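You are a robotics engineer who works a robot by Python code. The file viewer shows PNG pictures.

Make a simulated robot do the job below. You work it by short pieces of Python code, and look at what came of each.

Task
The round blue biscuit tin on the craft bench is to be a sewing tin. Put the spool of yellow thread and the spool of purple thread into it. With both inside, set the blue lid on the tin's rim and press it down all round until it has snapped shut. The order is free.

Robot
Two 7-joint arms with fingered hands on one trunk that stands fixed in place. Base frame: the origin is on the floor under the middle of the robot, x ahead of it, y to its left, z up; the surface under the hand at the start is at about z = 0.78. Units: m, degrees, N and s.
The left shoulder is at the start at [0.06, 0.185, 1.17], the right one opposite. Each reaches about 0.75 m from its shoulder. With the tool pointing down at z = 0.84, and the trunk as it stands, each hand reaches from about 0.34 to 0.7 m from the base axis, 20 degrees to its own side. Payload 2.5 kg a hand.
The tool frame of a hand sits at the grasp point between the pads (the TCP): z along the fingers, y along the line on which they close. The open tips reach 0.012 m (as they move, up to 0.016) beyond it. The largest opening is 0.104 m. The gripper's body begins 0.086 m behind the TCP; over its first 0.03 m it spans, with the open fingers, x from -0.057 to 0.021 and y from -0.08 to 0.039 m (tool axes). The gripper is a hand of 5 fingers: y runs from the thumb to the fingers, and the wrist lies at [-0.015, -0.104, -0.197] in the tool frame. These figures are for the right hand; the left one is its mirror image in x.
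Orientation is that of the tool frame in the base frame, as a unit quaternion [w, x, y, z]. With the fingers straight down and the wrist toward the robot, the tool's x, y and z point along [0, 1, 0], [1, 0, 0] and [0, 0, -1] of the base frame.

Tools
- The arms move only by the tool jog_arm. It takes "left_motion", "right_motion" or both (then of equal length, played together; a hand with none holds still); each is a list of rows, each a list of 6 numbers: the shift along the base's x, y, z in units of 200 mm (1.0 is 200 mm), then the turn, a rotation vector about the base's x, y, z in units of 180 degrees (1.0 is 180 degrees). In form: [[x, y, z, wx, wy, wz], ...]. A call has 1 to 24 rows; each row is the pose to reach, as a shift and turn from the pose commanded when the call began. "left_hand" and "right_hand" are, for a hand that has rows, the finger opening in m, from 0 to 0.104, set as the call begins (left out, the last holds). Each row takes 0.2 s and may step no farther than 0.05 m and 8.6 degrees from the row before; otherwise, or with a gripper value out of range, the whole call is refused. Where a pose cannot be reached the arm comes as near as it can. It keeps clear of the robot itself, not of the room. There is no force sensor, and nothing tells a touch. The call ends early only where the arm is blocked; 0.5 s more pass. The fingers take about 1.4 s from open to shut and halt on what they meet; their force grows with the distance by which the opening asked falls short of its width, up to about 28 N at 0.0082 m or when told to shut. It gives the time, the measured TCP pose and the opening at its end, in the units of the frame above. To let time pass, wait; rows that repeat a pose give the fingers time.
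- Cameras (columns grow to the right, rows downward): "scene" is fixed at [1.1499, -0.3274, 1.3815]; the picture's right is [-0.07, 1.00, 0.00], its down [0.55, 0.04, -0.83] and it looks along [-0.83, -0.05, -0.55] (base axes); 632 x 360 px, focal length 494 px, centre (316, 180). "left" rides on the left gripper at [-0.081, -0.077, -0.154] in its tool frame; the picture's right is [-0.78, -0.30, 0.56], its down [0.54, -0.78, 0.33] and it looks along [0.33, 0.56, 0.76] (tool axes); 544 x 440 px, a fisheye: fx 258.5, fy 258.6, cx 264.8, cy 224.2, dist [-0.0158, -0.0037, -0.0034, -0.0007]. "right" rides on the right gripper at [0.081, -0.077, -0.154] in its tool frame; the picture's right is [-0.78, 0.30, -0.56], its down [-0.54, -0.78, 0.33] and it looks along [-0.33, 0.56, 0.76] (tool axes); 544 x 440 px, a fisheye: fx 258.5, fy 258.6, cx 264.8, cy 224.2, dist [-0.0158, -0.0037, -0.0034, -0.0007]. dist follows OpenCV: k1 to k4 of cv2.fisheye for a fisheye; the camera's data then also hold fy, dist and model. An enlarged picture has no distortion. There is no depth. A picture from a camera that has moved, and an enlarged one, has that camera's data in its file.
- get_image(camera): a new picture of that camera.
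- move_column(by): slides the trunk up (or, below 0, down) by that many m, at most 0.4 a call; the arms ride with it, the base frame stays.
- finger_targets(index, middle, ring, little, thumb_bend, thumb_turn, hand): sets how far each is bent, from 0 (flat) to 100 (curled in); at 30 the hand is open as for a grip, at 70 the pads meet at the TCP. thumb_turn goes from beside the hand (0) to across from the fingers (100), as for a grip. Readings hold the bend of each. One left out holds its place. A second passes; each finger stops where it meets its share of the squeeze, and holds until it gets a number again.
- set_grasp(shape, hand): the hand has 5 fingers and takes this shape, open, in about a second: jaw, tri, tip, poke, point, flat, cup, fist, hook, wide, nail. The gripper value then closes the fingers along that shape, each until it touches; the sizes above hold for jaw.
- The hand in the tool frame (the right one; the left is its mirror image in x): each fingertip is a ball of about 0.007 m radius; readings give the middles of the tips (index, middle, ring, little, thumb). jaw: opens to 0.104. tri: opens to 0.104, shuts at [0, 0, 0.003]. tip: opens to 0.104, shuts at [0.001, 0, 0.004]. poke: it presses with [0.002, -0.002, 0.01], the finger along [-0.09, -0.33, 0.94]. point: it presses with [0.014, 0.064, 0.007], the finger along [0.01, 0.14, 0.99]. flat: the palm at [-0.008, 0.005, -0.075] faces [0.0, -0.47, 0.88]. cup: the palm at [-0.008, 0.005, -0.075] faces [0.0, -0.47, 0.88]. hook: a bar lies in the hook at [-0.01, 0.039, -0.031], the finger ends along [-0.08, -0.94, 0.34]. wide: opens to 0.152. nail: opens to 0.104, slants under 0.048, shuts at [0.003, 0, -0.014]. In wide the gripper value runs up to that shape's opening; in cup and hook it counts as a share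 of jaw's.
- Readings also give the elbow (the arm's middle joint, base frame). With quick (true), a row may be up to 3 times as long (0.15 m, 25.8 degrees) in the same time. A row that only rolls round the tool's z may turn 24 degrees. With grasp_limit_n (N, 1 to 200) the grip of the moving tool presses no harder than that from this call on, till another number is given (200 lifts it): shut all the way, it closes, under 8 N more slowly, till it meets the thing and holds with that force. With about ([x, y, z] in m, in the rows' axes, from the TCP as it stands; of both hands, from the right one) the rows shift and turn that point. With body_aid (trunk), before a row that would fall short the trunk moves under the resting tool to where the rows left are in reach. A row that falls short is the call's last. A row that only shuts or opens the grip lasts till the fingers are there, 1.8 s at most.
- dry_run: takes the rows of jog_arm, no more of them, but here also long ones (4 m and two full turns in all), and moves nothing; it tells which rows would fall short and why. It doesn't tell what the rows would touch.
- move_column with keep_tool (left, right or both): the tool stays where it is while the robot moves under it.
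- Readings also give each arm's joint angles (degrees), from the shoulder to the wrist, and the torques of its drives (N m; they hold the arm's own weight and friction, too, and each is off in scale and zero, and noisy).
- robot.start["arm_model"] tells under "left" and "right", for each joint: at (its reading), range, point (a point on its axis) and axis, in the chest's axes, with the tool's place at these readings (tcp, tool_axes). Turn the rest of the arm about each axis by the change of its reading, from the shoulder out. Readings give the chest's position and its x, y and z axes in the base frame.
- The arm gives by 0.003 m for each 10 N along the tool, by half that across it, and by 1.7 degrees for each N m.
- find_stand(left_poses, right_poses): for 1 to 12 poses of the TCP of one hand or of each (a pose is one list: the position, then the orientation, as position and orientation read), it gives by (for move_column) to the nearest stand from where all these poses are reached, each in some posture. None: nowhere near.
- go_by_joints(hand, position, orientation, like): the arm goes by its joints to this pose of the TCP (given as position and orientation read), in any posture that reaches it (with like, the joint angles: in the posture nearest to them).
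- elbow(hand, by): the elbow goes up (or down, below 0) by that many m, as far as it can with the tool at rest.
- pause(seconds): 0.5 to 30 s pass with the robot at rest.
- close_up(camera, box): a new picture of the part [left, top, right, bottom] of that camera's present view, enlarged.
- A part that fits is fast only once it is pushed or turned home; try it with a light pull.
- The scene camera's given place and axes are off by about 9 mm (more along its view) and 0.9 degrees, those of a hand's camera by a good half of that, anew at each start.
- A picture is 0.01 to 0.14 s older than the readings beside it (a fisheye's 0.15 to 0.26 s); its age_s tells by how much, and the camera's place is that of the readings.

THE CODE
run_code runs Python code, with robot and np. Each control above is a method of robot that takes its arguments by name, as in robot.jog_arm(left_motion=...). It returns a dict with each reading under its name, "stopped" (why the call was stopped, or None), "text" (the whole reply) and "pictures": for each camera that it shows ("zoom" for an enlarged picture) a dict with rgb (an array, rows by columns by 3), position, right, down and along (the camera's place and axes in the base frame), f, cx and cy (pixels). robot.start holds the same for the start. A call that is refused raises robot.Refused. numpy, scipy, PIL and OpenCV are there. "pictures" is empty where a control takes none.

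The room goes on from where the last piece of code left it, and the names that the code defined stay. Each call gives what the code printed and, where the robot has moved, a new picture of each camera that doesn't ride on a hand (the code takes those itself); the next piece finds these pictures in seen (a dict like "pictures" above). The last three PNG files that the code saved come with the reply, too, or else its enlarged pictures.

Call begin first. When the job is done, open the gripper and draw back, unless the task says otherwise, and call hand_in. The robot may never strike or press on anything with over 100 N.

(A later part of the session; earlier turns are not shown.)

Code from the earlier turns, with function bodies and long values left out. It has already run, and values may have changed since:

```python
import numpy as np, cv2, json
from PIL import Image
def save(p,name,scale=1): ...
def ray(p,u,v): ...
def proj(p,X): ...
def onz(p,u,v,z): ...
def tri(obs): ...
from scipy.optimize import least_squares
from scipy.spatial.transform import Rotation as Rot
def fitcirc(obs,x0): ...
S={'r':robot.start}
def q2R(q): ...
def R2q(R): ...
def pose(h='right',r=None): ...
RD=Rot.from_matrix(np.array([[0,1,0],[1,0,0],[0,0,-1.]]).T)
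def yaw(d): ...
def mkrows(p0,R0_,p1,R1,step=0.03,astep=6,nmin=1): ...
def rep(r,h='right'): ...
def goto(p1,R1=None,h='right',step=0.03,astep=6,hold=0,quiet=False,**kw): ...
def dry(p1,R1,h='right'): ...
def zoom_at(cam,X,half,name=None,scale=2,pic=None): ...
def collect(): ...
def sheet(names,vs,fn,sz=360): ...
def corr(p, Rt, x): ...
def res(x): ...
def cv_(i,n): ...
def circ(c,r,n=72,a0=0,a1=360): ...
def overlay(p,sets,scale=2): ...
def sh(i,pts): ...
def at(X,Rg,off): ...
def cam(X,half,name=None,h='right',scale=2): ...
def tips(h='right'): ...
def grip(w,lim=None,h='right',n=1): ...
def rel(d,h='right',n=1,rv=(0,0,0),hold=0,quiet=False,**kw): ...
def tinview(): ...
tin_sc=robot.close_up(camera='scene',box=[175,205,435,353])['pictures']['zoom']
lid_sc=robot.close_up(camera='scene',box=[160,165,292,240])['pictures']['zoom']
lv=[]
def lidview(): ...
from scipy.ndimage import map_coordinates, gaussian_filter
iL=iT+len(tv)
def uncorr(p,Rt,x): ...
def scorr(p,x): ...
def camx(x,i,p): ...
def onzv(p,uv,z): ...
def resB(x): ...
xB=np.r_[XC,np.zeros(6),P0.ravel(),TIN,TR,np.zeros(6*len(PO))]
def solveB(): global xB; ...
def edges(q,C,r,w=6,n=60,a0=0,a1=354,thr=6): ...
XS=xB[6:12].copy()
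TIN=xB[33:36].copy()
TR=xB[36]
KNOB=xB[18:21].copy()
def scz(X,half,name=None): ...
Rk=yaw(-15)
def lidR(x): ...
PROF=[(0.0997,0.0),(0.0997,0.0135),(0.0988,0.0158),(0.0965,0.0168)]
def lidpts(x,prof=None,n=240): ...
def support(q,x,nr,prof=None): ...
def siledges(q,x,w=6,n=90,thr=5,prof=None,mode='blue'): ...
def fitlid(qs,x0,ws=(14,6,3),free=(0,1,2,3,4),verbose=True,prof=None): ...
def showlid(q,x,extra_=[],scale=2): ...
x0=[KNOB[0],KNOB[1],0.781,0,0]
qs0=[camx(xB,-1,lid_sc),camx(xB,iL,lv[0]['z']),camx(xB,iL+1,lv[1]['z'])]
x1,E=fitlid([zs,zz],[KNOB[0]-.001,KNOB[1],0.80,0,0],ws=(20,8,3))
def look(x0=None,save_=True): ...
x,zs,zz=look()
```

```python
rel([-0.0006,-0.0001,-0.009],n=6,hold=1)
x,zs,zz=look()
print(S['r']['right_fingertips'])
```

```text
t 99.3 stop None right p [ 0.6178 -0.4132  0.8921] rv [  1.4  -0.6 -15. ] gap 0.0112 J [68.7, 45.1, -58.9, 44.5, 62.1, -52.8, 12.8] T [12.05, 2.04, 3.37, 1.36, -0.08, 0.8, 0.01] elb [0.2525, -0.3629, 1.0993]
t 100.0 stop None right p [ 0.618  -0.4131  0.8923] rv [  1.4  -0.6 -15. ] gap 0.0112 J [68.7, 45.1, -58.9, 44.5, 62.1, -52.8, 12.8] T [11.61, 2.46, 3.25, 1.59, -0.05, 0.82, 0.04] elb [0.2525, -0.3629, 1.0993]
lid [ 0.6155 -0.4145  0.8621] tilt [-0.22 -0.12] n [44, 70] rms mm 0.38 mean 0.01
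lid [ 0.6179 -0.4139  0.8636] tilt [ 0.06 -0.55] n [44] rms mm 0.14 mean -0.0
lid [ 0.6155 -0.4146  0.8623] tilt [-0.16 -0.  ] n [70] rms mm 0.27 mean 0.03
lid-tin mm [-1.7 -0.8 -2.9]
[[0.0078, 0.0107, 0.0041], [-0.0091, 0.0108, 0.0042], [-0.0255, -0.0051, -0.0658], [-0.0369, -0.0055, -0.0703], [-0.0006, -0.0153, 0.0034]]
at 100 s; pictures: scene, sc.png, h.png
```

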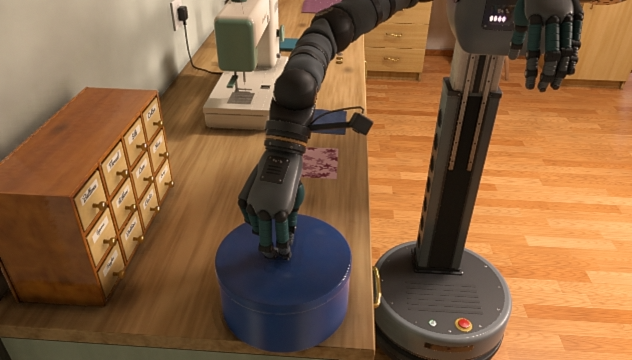

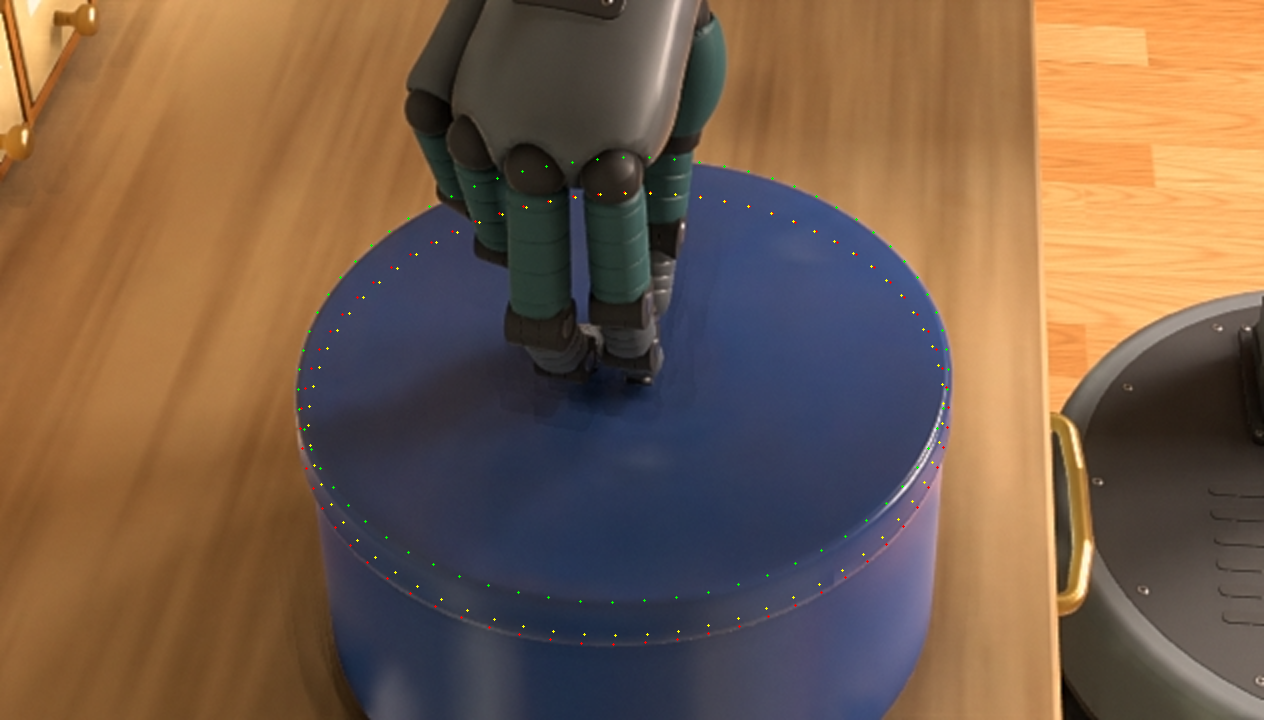

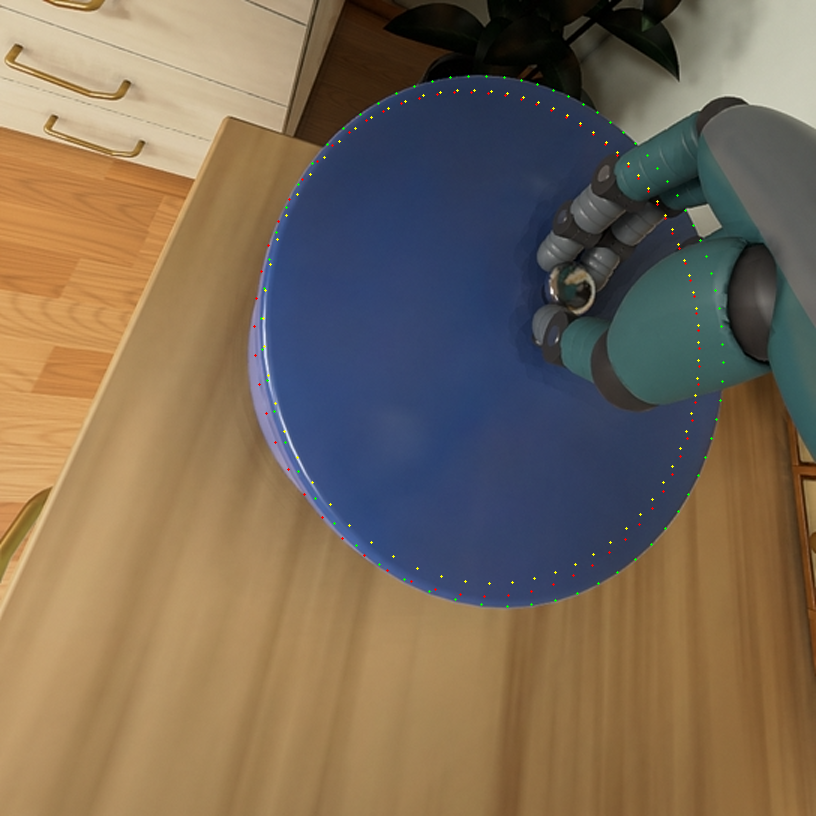

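```python
rel([0,0,-0.006],n=5,hold=1)
x,zs,zz=look()
print(S['r']['right_fingertips'])
```

```text
t 101.3 stop None right p [ 0.6176 -0.414   0.8877] rv [  1.4  -0.6 -15. ] gap 0.0112 J [68.2, 44.7, -58.8, 43.7, 62.1, -52.0, 12.5] T [11.55, 2.56, 3.39, 1.65, -0.08, 0.81, 0.05] elb [0.252, -0.3629, 1.096]
t 102.0 stop None right p [ 0.6176 -0.4139  0.8879] rv [  1.4  -0.6 -15. ] gap 0.0112 J [68.2, 44.7, -58.8, 43.8, 62.1, -52.0, 12.5] T [11.89, 2.87, 3.29, 1.65, -0.06, 0.82, 0.03] elb [0.252, -0.3629, 1.096]
lid [ 0.6162 -0.4137  0.8563] tilt [-0.21 -0.25] n [47, 70] rms mm 0.34 mean 0.12
lid [ 0.6181 -0.4138  0.8577] tilt [ 0.05 -0.43] n [47] rms mm 0.2 mean -0.01
lid [ 0.6162 -0.4135  0.8564] tilt [0.11 0.03] n [70] rms mm 0.22 mean 0.02
lid-tin mm [-1.   0.  -8.7]
[[0.0078, 0.0107, 0.0041], [-0.0091, 0.0108, 0.0042], [-0.0255, -0.0051, -0.0658], [-0.0369, -0.0055, -0.0703], [-0.0006, -0.0153, 0.0034]]
at 102 s; pictures: scene, sc.png, h.png
```

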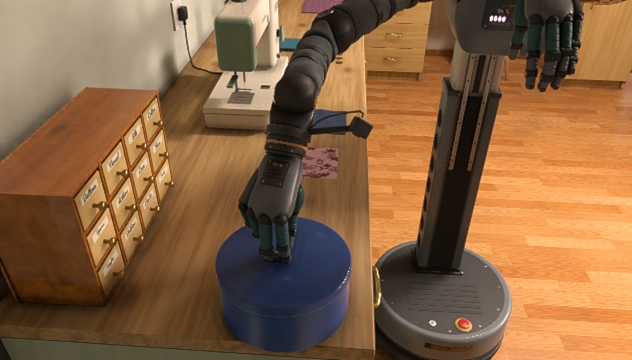

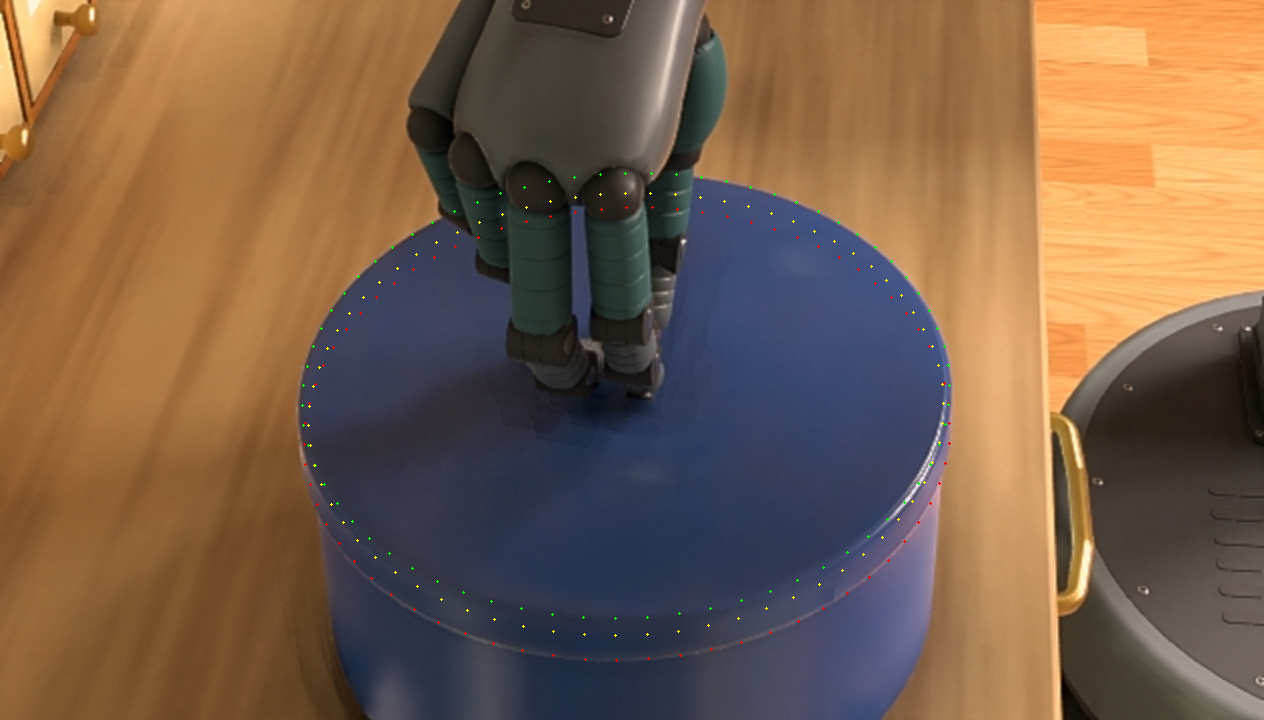

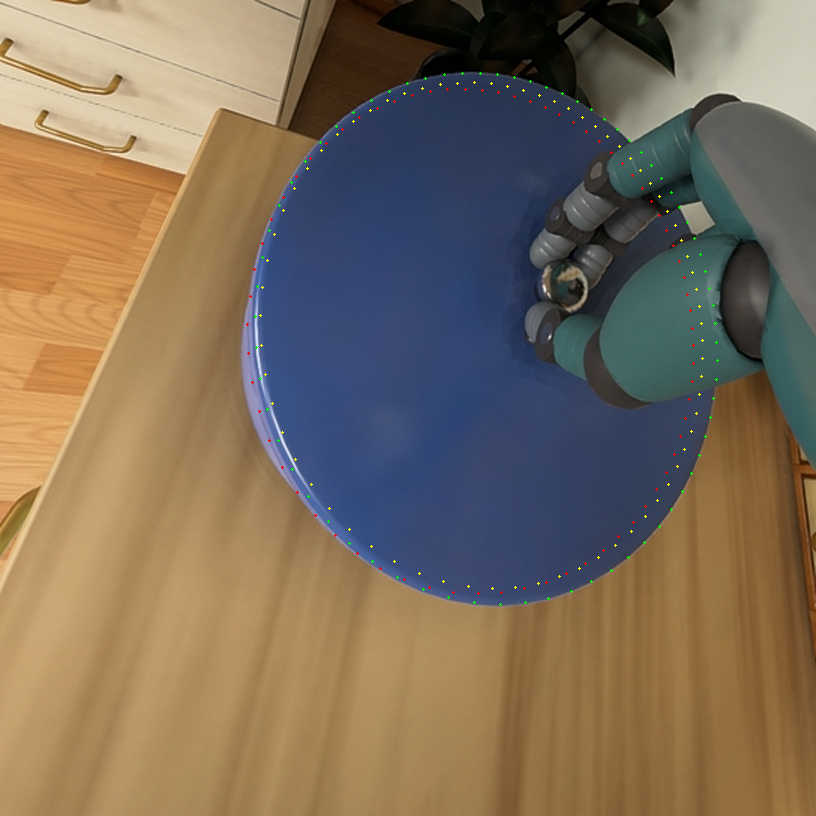

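```python
def sfit(z0=None,name=None,x0=None):
    zs=scorr(robot.close_up(camera='scene',box=[195,205,375,335])['pictures']['zoom'],XS)
    xx=np.array([TIN[0],TIN[1],z0 or 0.855,0,0]) if x0 is None else x0
    xs,E=fitlid([zs],xx,ws=(10,4,3),free=(2,3,4))
    if name: Image.fromarray(showlid(zs,xs)).save(name)
    return xs,zs
xs,zs=sfit(0.857)
for i in range(2):
    rel([0,0,-0.003],n=3,hold=1); S['r']=robot.pause(seconds=0.5); rep(S['r'])
    xs,zs=sfit(xs[2]-0.002,'sc.png')
    if S['r']['right_joint torques'][0]<8: break
```

```text
lid [ 0.6173 -0.4137  0.8573] tilt [-0.17 -0.61] n [45] rms mm 0.17 mean 0.0
t 102.9 stop None right p [ 0.6177 -0.4141  0.8839] rv [  1.4  -0.6 -15. ] gap 0.0112 J [67.9, 44.4, -58.8, 43.2, 62.2, -51.5, 12.2] T [11.22, 2.68, 3.1, 1.99, -0.14, 0.84, 0.09] elb [0.2529, -0.3626, 1.0949]
t 103.4 stop None right p [ 0.6176 -0.414   0.8839] rv [  1.4  -0.6 -15. ] gap 0.0112 J [67.9, 44.4, -58.8, 43.2, 62.2, -51.6, 12.2] T [11.85, 2.94, 3.31, 1.6, -0.04, 0.82, 0.03] elb [0.2529, -0.3626, 1.0949]
lid [ 0.6173 -0.4137  0.8539] tilt [-0.25 -0.49] n [45] rms mm 0.21 mean 0.01
t 104.3 stop None right p [ 0.6181 -0.4134  0.882 ] rv [  1.3  -0.5 -14.9] gap 0.0112 J [67.8, 44.0, -58.7, 42.4, 62.3, -51.2, 11.8] T [11.28, 2.05, 2.79, 1.17, -0.03, 0.62, -0.03] elb [0.2571, -0.3586, 1.0954]
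t 104.8 stop None right p [ 0.6181 -0.413   0.8817] rv [  1.3  -0.5 -14.8] gap 0.0112 J [67.8, 44.0, -58.7, 42.4, 62.3, -51.3, 11.8] T [10.81, 3.07, 2.99, 1.41, -0.2, 0.86, 0.02] elb [0.2571, -0.3586, 1.0954]
lid [ 0.6173 -0.4137  0.8517] tilt [-0.19 -0.39] n [45] rms mm 0.18 mean 0.07
at 105 s; pictures: scene, sc.png
```

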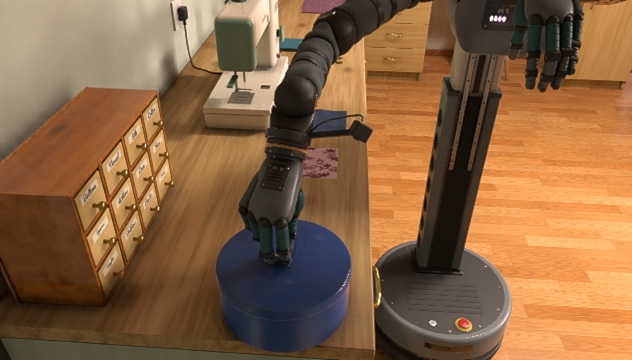

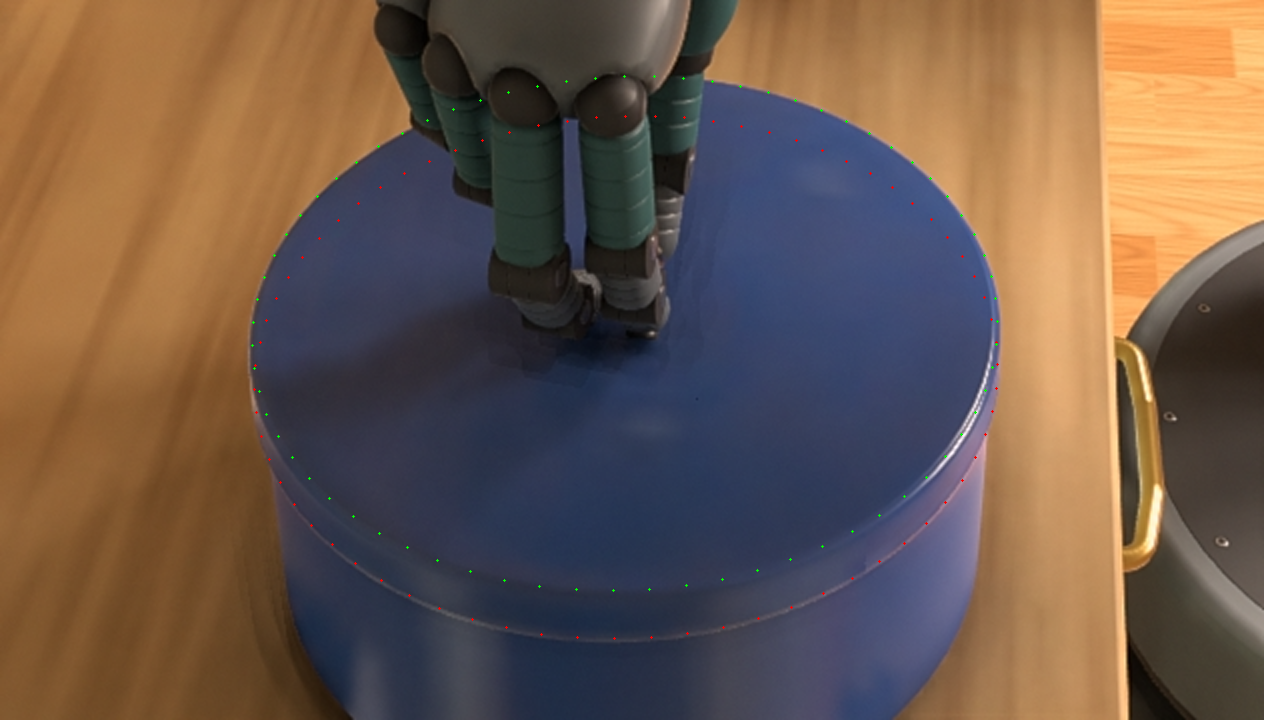

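```python
rel([0,0,-0.003],n=3,hold=1); S['r']=robot.pause(seconds=0.5); rep(S['r'])
xs,zs=sfit(xs[2]-0.001,'sc.png'); print(S['r']['right_fingertips'])
```

```text
t 105.7 stop None right p [ 0.6179 -0.413   0.8815] rv [  1.5  -0.6 -14.9] gap 0.0113 J [67.7, 43.9, -58.5, 42.2, 62.5, -51.0, 11.6] T [8.57, 2.83, 1.7, 0.07, -0.31, 0.13, -0.11] elb [0.2571, -0.3586, 1.0954]
t 106.2 stop None right p [ 0.6179 -0.413   0.8815] rv [  1.5  -0.6 -14.9] gap 0.0113 J [67.7, 43.9, -58.5, 42.2, 62.5, -51.0, 11.6] T [8.3, 2.92, 1.75, 0.39, -0.33, 0.19, -0.12] elb [0.256, -0.36, 1.0936]
lid [ 0.6173 -0.4137  0.8515] tilt [-0.   -0.42] n [44] rms mm 0.19 mean 0.08
[[0.0078, 0.0107, 0.0041], [-0.0091, 0.0108, 0.0042], [-0.0255, -0.0051, -0.0658], [-0.0369, -0.0055, -0.0703], [-0.0006, -0.0153, 0.0034]]
at 106 s; pictures: scene, sc.png
```

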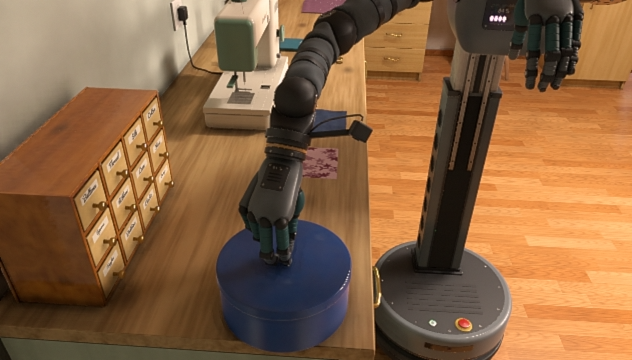

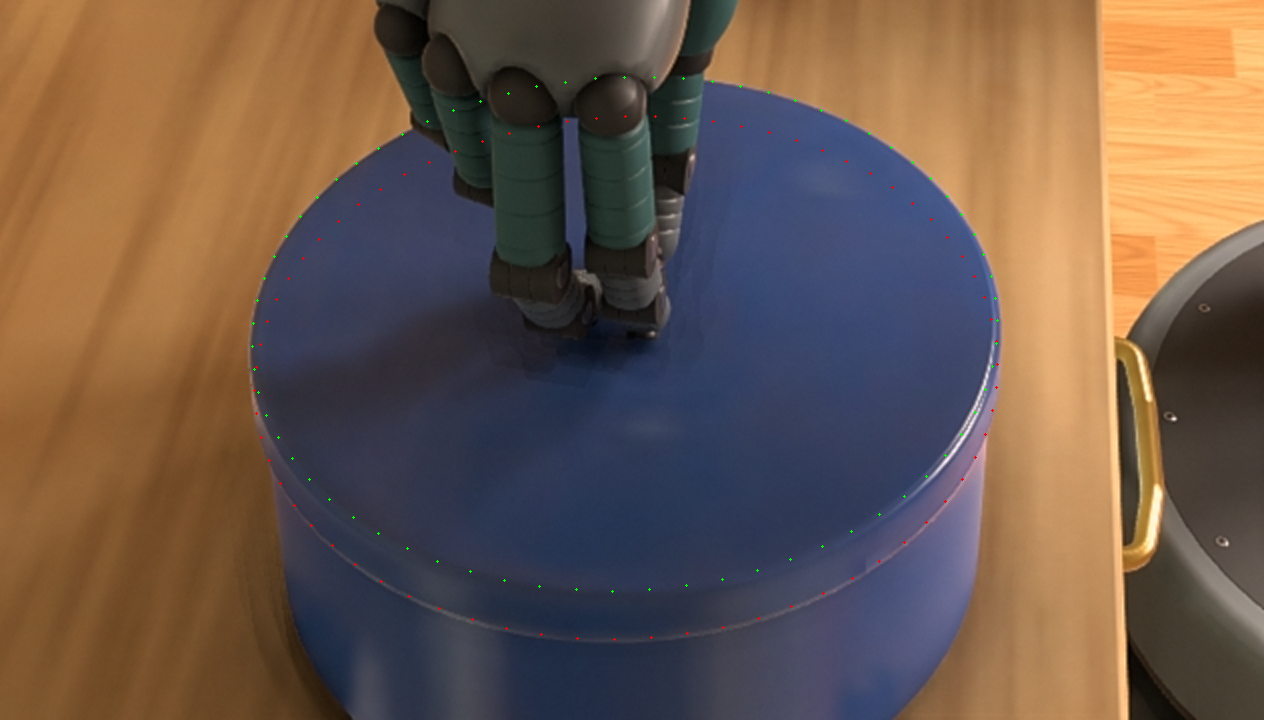

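```python
rel([0,0,0.003],n=2)
grip(0.04)
rel([0,0,0.03],n=3); rel([0,0,0.05],n=2)
r=robot.set_grasp(shape='fist',hand='right'); S['r']=r; print(r['right_fingertips'],r['right_bend'])
goto([0.53,-0.41,0.95],yaw(-15),hold=1)
S['r']=robot.pause(seconds=0.5)
xs,zs=sfit(0.8515,'sc.png'); ref0=zs
def edgez(name=None): 
    z=scorr(robot.close_up(camera='scene',box=[232,285,338,345])['pictures']['zoom'],XS)
    if name: save(z,name,2)
    return z
e0=edgez('e.png')
zf=scz(pose()[0]+[0,0,0.03],70); Image.fromarray(overlay(zf,[tips(),[pose()[0]]],2)).save('f.png')
```

```text
t 106.9 stop None right p [ 0.6179 -0.413   0.8815] rv [  1.5  -0.5 -14.8] gap 0.0113 J [67.6, 44.2, -58.6, 42.8, 62.3, -51.3, 11.9] T [9.82, 4.07, 2.52, 1.05, -0.47, 0.4, -0.06] elb [0.2555, -0.3589, 1.0957]
t 109.2 stop None right p [ 0.6176 -0.4142  0.8808] rv [  1.4  -0.6 -14.8] gap 0.0385 J [67.6, 44.1, -58.6, 42.6, 62.3, -51.1, 11.8] T [11.43, 2.12, 2.85, 1.27, -0.05, 0.65, -0.01] elb [0.2555, -0.3589, 1.0957]
[[0.0088, 0.0268, 0.0037], [-0.0089, 0.0271, 0.0034], [-0.0251, -0.0059, -0.057], [-0.0358, -0.0083, -0.0633], [-0.0001, -0.0295, 0.0039]] [55.0, 55.0, 96.0, 97.0, 55.0, 100.0]
t 110.4 stop None right p [ 0.6173 -0.4145  0.9111] rv [  1.4  -0.6 -14.9] gap 0.0417 J [70.2, 46.0, -58.0, 46.4, 61.4, -55.7, 13.3] T [10.72, 1.92, 3.36, 1.26, 0.01, 0.76, -0.04] elb [0.2527, -0.3721, 1.1062]
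t 111.2 stop None right p [ 0.6169 -0.414   0.9616] rv [  1.4  -0.6 -14.9] gap 0.0417 J [75.6, 46.9, -57.0, 48.4, 60.8, -62.6, 13.1] T [11.33, 1.19, 3.38, 1.35, -0.02, 0.63, -0.01] elb [0.2549, -0.3714, 1.1246]
[[0.0045, -0.0065, -0.0541], [-0.0094, -0.0077, -0.0523], [-0.0249, -0.0099, -0.0571], [-0.0369, -0.0103, -0.0622], [0.021, 0.0199, -0.019]] [97.0, 97.0, 96.0, 97.0, 87.0, 65.0]
t 114.6 stop None right p [ 0.5302 -0.4101  0.9487] rv [  0.    0.2 -14.9] gap 0.0 J [64.0, 68.0, -57.6, 83.2, 62.0, -63.8, 29.9] T [8.74, 3.2, 4.96, 0.63, -0.21, 0.63, 0.0] elb [0.1677, -0.4303, 1.1209]
lid [ 0.6173 -0.4137  0.8494] tilt [-0.49 -0.45] n [56] rms mm 0.44 mean 0.22
at 115 s; pictures: scene, sc.png, e.png, f.png
```

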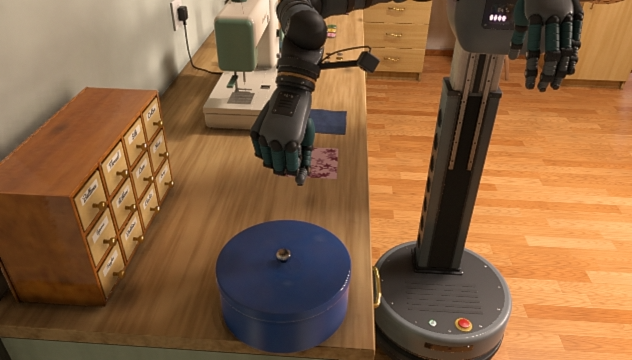

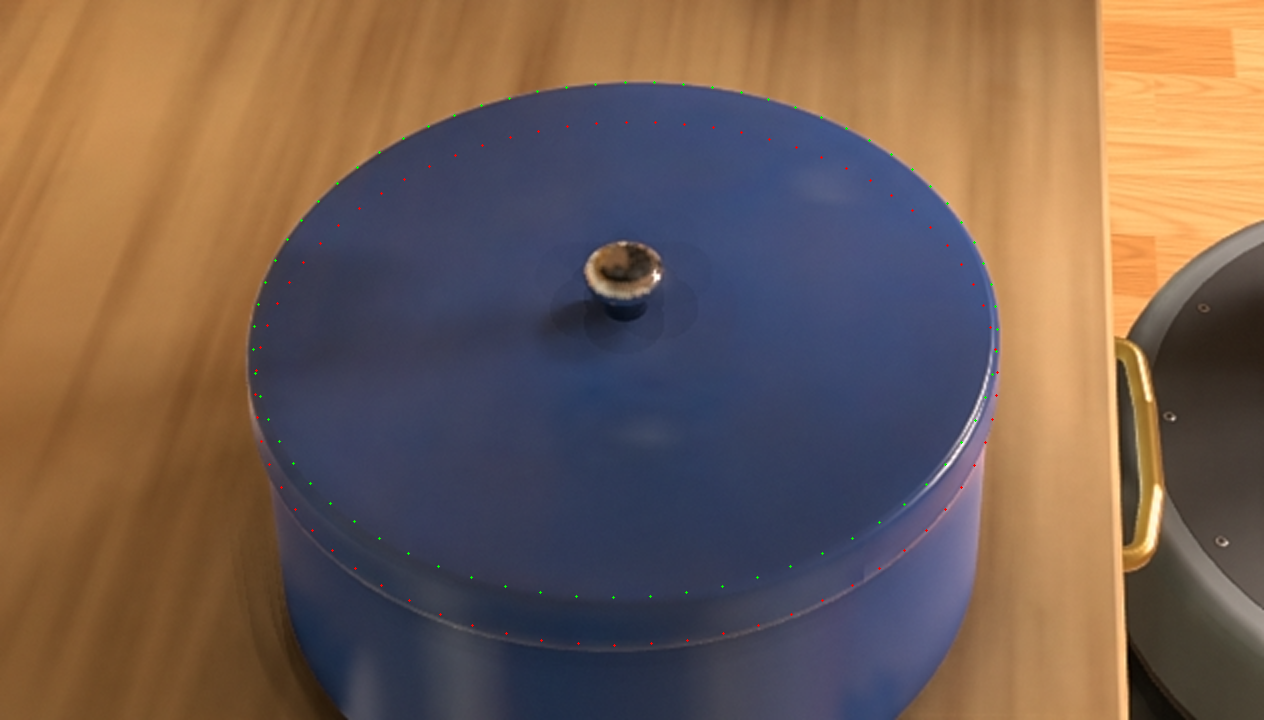

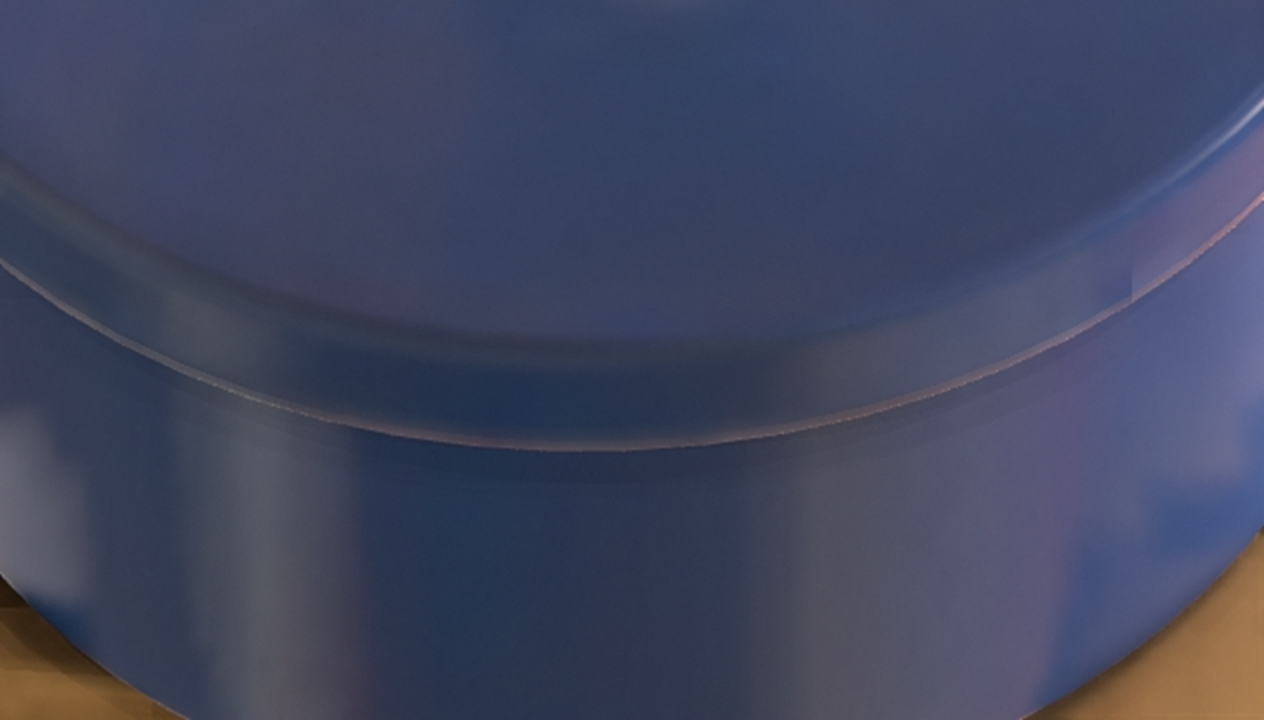

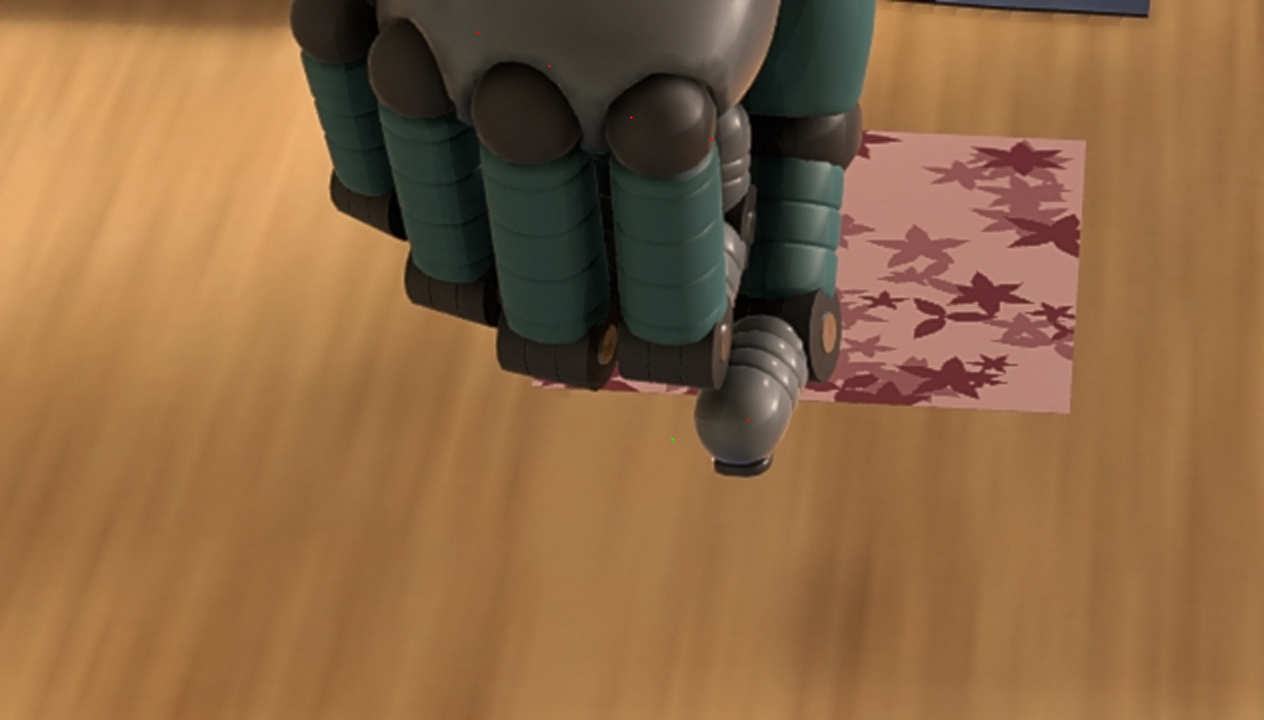

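```python
AM=robot.start['arm_model']['right']
def jac(r):
    q=np.radians(np.array(r['right_joint angles'])-np.array(AM['at']))
    pts=np.array(AM['point']);ax=np.array(AM['axis']);tcp=np.array(AM['tcp'])
    for i in range(7):
        Ri=Rot.from_rotvec(ax[i]/np.linalg.norm(ax[i])*q[i])
        pts[i+1:]=Ri.apply(pts[i+1:]-pts[i])+pts[i] if i<6 else pts[i+1:]
        if i<6: ax[i+1:]=Ri.apply(ax[i+1:])
        tcp=Ri.apply(tcp-pts[i])+pts[i]
    return np.cross(ax,tcp-pts),tcp+np.array(r['chest position'])
print(jac(S['r'])[1],pose()[0])
WT=1/np.array([.4,.5,.25,.3,.1,.1,.05])
def force(r,T0):
    J,_=jac(r); d=np.array(r['right_joint torques'])-T0
    return -np.linalg.lstsq(J*WT[:,None],d*WT,rcond=None)[0]
def profile_edges(q,X,Xo,w,kind):
    uv=proj(q,X); nr=proj(q,Xo)-uv; nr/=np.linalg.norm(nr,axis=1)[:,None]
    im=gaussian_filter(q['rgb'].astype(float),(1,1,0)); s=np.arange(-w,w+.01,.1); out=[]
    mmpx=np.linalg.norm(proj(q,Xo)-uv,axis=1)
    for p_,n_,m in zip(uv,nr,mmpx):
        pts=p_+s[:,None]*n_-.5
        pr=np.stack([map_coordinates(im[...,ch],[pts[:,1],pts[:,0]],order=3) for ch in range(3)],1)
        g=np.abs(np.gradient(pr[:,2]-pr[:,0])) if kind=='edge' else -np.gradient(np.gradient(gaussian_filter(pr[:,0],5)))
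        out.append(s[g.argmax()]/m)
    return np.array(out)
def meas(name=None,quiet=False):
    q=scorr(robot.close_up(camera='scene',box=[160,212,408,353])['pictures']['zoom'],XS)
    up=np.array([0,0,.001]); o={}
    for n,a0 in [('b130',130),('b155',155),('b180',180),('b205',205),('b230',230)]:
        X=circ([TIN[0],TIN[1],0.849+0.0158],0.0988,7,a0-5,a0+5); o[n]=np.median(profile_edges(q,X,X+up,9,'edge'))
    for n,a0 in [('f-50',-50),('f-25',-25),('f0',0),('f25',25),('f50',50)]:
        X=circ([TIN[0],TIN[1],0.849],0.0997,7,a0-5,a0+5); o[n]=np.median(profile_edges(q,X,X+up,7,'line'))
    for n,a0 in [('base-45',-45),('base0',0),('base45',45)]:
        X=circ([TIN[0],TIN[1],0.781],TR,7,a0-5,a0+5); o[n]=np.median(profile_edges(q,X,X+up,7,'edge'))
    if not quiet: print(' '.join(f'{k_}:{v:.1f}' for k_,v in o.items()))
    if name: save(q,name,2)
    return o
m0=meas('m.png'); meas()
q=camx(xB,-1,tin_sc)
print('base before',[round(float(np.median(profile_edges(q,circ([TIN[0],TIN[1],0.781],TR,7,a0-5,a0+5),circ([TIN[0],TIN[1],0.782],TR,7,a0-5,a0+5),7,'edge'))),1) for a0 in(-45,0,45)])
r=robot.set_grasp(shape='jaw',hand='right'); S['r']=r
grip(0.0,200)
for X in ([0.537,-0.414,0.875],[0.675,-0.47,0.865],[0.675,-0.414,0.865],[0.617,-0.494,0.865]): dry(X,yaw(-20))
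```

```text
[ 0.52907113 -0.40857701  0.95442539] [ 0.5302 -0.4098  0.9489]
b130:-0.6 b155:-0.6 b180:-0.3 b205:-0.0 b230:0.2 f-50:5.3 f-25:-1.0 f0:-0.5 f25:-0.5 f50:-0.2 base-45:-3.0 base0:-0.5 base45:-0.7
b130:-0.6 b155:-0.6 b180:-0.3 b205:-0.0 b230:0.3 f-50:-2.2 f-25:-1.0 f0:-0.5 f25:-0.5 f50:-0.2 base-45:-2.9 base0:-0.5 base45:-0.6
base before [-0.4, -0.4, 0.5]
t 120.2 stop None right p [ 0.5301 -0.4099  0.9488] rv [  0.    0.2 -14.8] gap 0.0 J [64.0, 68.0, -57.6, 83.3, 61.9, -63.8, 29.9] T [8.34, 3.4, 4.82, 0.79, -0.27, 0.65, 0.04] elb [0.1677, -0.4303, 1.1209]
[[0.0065, 0.0038, 0.0036], [-0.0122, 0.0026, 0.0041], [-0.0276, 0.0035, 0.0009], [-0.0428, 0.0431, -0.0127], [-0.0001, -0.0052, 0.002]] [70.0, 71.0, 71.0, 44.0, 71.0, 100.0]
every row is in reach
right fingertips at the last pose, as now bent (base frame): [[0.544, -0.41, 0.871], [0.537, -0.426, 0.871], [0.532, -0.441, 0.874], [0.563, -0.469, 0.889], [0.532, -0.412, 0.872]]
right hand would fall short: row 3, 4 (row 3: the arm is stretched; short by 0.017 m and 0.0 degrees; no clear posture reaches the last pose from here; with body_aid the robot looks for a place from which the rows are in reach)
right fingertips at the last pose, as now bent (base frame): [[0.682, -0.466, 0.861], [0.675, -0.482, 0.861], [0.67, -0.497, 0.864], [0.701, -0.525, 0.879], [0.67, -0.468, 0.862]]
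right hand would fall short: row 4 (row 4: the arm is stretched; short by 0.039 m and 1.0 degrees; no clear posture reaches the last pose from here; with body_aid the robot looks for a place from which the rows are in reach)
right fingertips at the last pose, as now bent (base frame): [[0.682, -0.41, 0.861], [0.675, -0.426, 0.861], [0.67, -0.441, 0.864], [0.701, -0.469, 0.879], [0.67, -0.412, 0.862]]
right hand would fall short: row 3 (row 3: the arm is stretched; short by 0.021 m and 1.0 degrees; no clear posture reaches the last pose from here; it does with the tool turned by [-10.0, -28.0, 0.0] degrees about the base axes; with body_aid the robot looks for a place from which the rows are in reach)
right fingertips at the last pose, as now bent (base frame): [[0.624, -0.49, 0.861], [0.617, -0.506, 0.861], [0.612, -0.521, 0.864], [0.643, -0.549, 0.879], [0.612, -0.492, 0.862]]
at 120 s; pictures: scene, m.png
```

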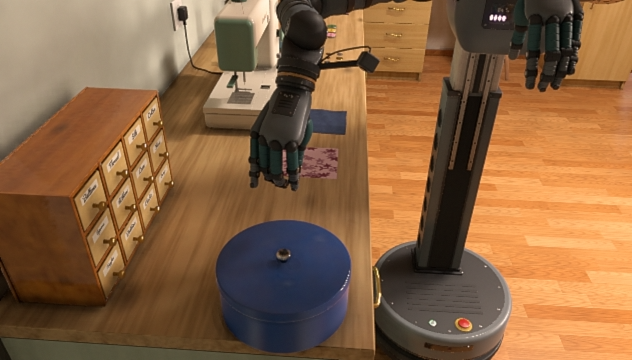

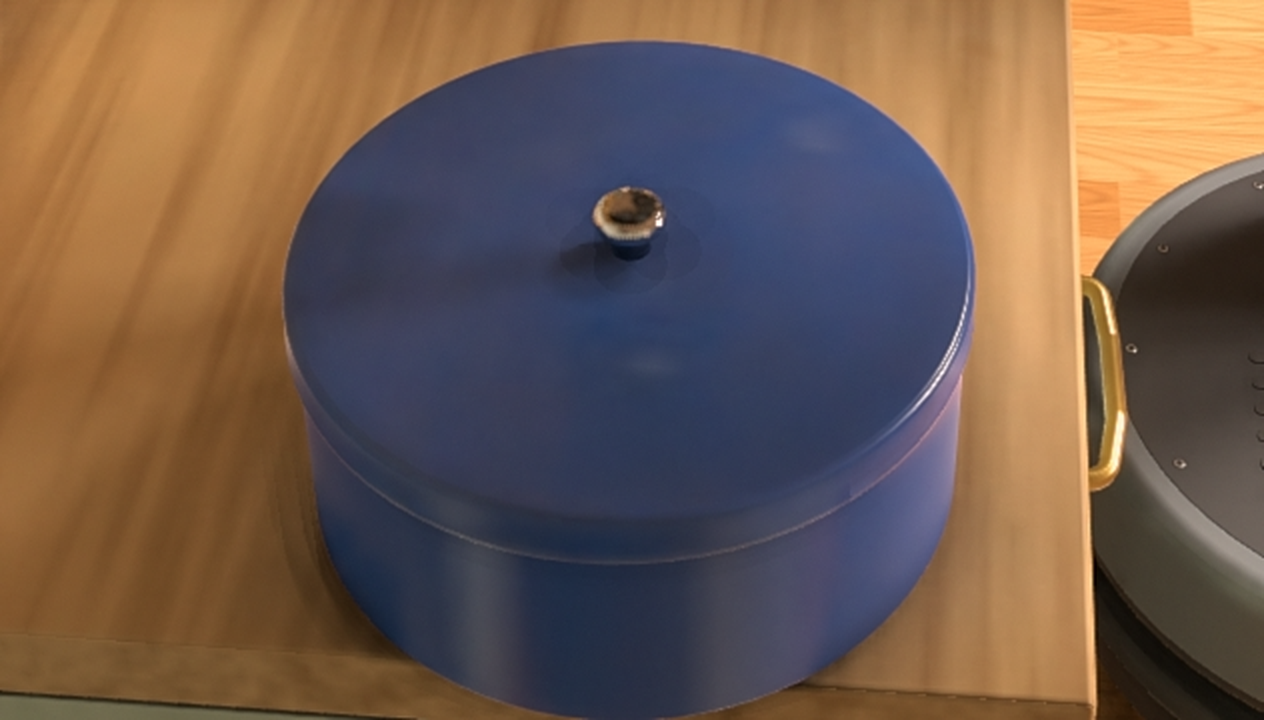

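```python
r=robot.move_column(by=-0.07,keep_tool='right'); S['r']=r; rep(r); print(r['left_position'],r['chest position'])
Rpz=Rot.from_euler('z',-20,degrees=True)*Rot.from_euler('y',-22,degrees=True)*RD
goto([0.54,-0.414,0.93],Rpz,hold=1)
C=np.array([0.6188,-0.4143])
def ppt(a):
    p=C+0.08*np.array([np.cos(np.radians(a)),np.sin(np.radians(a))]); p[0]=min(p[0],0.676); return p
for a_ in range(0,360,45):
    p0,Ra=pose(); rows=mkrows(p0,Ra,np.r_[ppt(a_),0.855],Rpz,0.02,8)
    print(a_,ppt(a_),robot.dry_run(right_motion=rows)['text'][:200].split('\n')[0])
print(tips())
zf=scz(pose()[0],100,'f.png')
```

```text
t 122.0 stop None right p [ 0.5312 -0.4113  0.9504] rv [  0.1   0.1 -14.8] gap 0.0 J [72.8, 66.6, -54.1, 82.1, 63.8, -75.2, 26.0] T [8.08, 2.22, 4.42, 0.59, -0.28, 0.73, 0.03] elb [0.181, -0.4246, 1.0714]
[0.4181, -0.067, 1.032] [0.0042, -0.002, 1.0956]
t 123.5 stop None right p [ 0.5384 -0.4135  0.9294] rv [ -3.6 -21.6 -19.8] gap 0.0 J [56.4, 78.0, -55.7, 102.5, 37.0, -52.4, 58.2] T [7.22, 4.88, 5.15, 0.13, -0.55, 0.49, -0.03] elb [0.129, -0.4449, 1.0653]
0 [ 0.676  -0.4143] every row is in reach
45 [ 0.67536854 -0.35773146] every row is in reach
90 [ 0.6188 -0.3343] every row is in reach
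135 [ 0.56223146 -0.35773146] every row is in reach
180 [ 0.5388 -0.4143] every row is in reach
225 [ 0.56223146 -0.47086854] every row is in reach
270 [ 0.6188 -0.4943] every row is in reach
315 [ 0.67536854 -0.47086854] every row is in reach
[[ 0.54634986 -0.40936601  0.92775385]
 [ 0.53692039 -0.42423185  0.92661285]
 [ 0.53133574 -0.43977213  0.93013582]
 [ 0.55420002 -0.46352599  0.95431926]
 [ 0.539402   -0.41525162  0.93011959]]
at 124 s; pictures: scene, f.png
```

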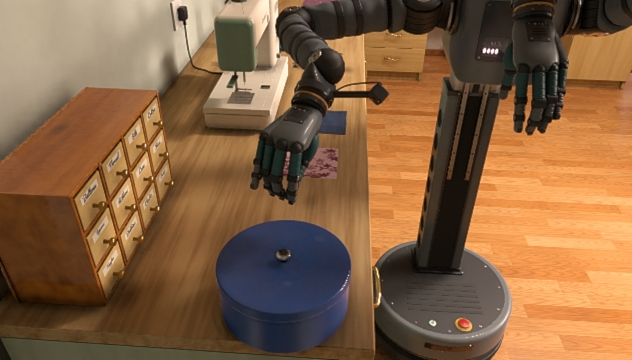

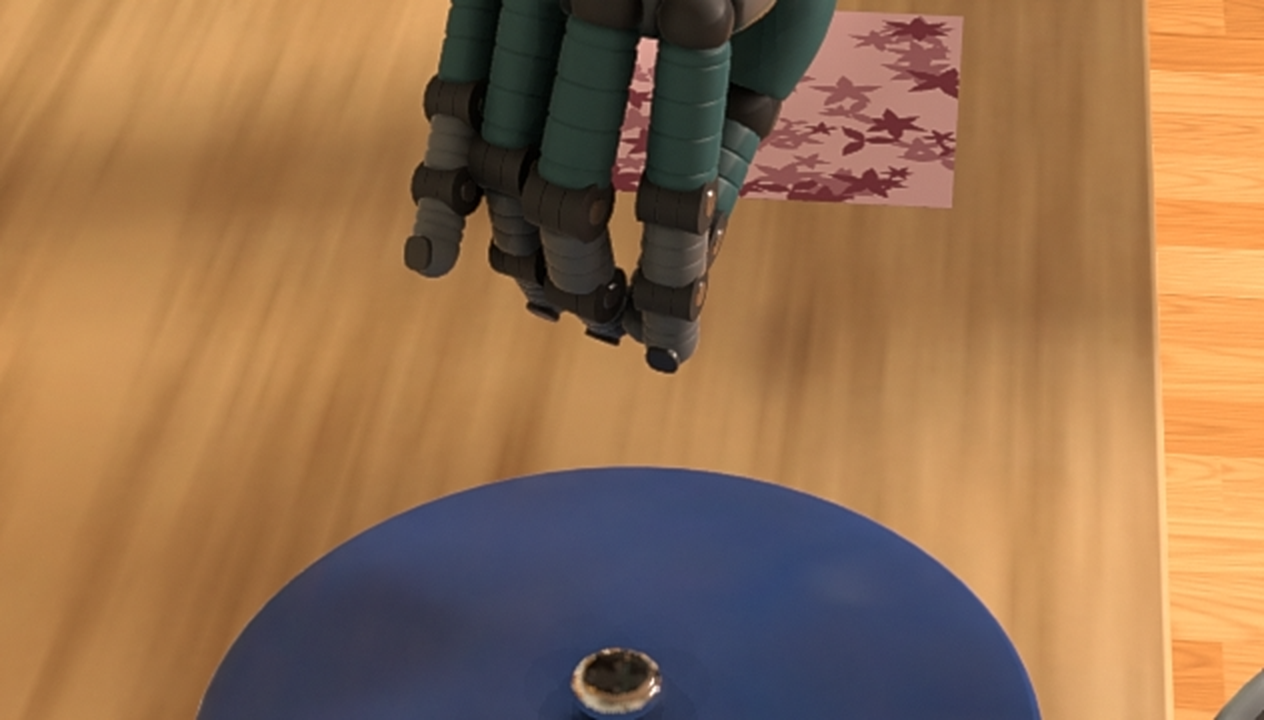

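```python
OFF=np.array([0.003,-0.003])
def hover(a_,z=0.884,via=0.91):
    p=np.r_[ppt(a_)-OFF,z]
    c0=pose()[0]
    if c0[2]<via-0.003: goto([c0[0],c0[1],via],Rpz,step=0.012,quiet=True)
    goto([p[0],p[1],via],Rpz,step=0.02,quiet=True)
    goto(p,Rpz,step=0.01,hold=1,quiet=True)
    Ts=[]
    for i in range(2):
        S['r']=robot.pause(seconds=0.5); Ts.append(S['r']['right_joint torques'])
    rep(S['r']); return np.mean(Ts,0)
def step(dz,T0,n=2,m=True):
    r=rel([0,0,-dz],n=n,hold=1,quiet=True)
    F=force(r,T0); print('dz',dz,'p',r['right_position'],'rv',np.round((pose()[1]*Rpz.inv()).as_rotvec(degrees=True),1),'F',np.round(F,1),'stop',r['stopped'],'tips z',[t[2] for t in r['right_fingertips']])
    if m: meas()
    return r,F
T0=hover(180); meas()
tot=0
for dz in (0.006,0.004,0.004,0.004):
    r,F=step(dz,T0); tot+=dz
    if r['stopped'] or abs(F[2])>30: break
meas('m.png')
```

```text
t 126.1 stop None right p [ 0.5349 -0.4115  0.8844] rv [ -3.9 -22.1 -19.8] gap 0.0 J [49.6, 77.5, -57.6, 102.3, 27.6, -47.5, 66.9] T [7.08, 5.1, 5.11, 0.44, -0.64, 0.38, 0.02] elb [0.1258, -0.444, 1.0555]
b130:-0.7 b155:-0.6 b180:-5.7 b205:-0.1 b230:0.3 f-50:-2.5 f-25:-1.0 f0:-0.5 f25:-0.5 f50:-0.2 base-45:-3.0 base0:-0.5 base45:-0.7
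dz 0.006 p [0.5362, -0.4108, 0.8765] rv [-0.1 -0.3 -0. ] F [-1.9  0.4  1.2] stop None tips z [0.0038, 0.0034, 0.0001, -0.0114, -0.0001]
b130:-0.7 b155:-0.7 b180:-1.3 b205:-0.1 b230:0.3 f-50:-3.0 f-25:-1.0 f0:-0.5 f25:-0.5 f50:-0.2 base-45:-3.1 base0:-0.5 base45:-0.7
dz 0.004 p [0.5355, -0.4119, 0.8754] rv [-0.1 -0.6  0.1] F [-0.7  0.4  3.6] stop None tips z [0.0038, 0.0034, 0.0001, -0.0114, -0.0001]
b130:-0.7 b155:-0.7 b180:4.2 b205:-0.0 b230:0.3 f-50:-2.2 f-25:-1.0 f0:-0.5 f25:-0.5 f50:-0.2 base-45:-3.0 base0:-0.5 base45:-0.7
dz 0.004 p [0.5354, -0.4119, 0.875] rv [ 0.  -0.8  0. ] F [ 0.8 -0.4  8.3] stop None tips z [0.0038, 0.0019, 0.0001, -0.0114, -0.0001]
b130:-0.7 b155:-0.7 b180:3.7 b205:-0.1 b230:0.2 f-50:-2.3 f-25:-0.9 f0:-0.4 f25:-0.4 f50:-0.2 base-45:-2.8 base0:-0.5 base45:-0.8
dz 0.004 p [0.5363, -0.411, 0.8762] rv [-0.1 -1.  -0.1] F [-3.5  0.5 14.6] stop None tips z [0.0038, 0.0019, 0.0001, -0.0114, -0.0001]
b130:-1.0 b155:-0.8 b180:3.9 b205:-0.2 b230:0.2 f-50:-2.7 f-25:-1.2 f0:-0.6 f25:-0.6 f50:-0.3 base-45:-3.0 base0:-0.5 base45:-0.9
b130:-1.0 b155:-0.8 b180:3.7 b205:-0.2 b230:0.2 f-50:-3.5 f-25:-1.2 f0:-0.6 f25:-0.6 f50:-0.4 base-45:-3.1 base0:-0.5 base45:-0.9
at 129 s; pictures: scene, m.png
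```

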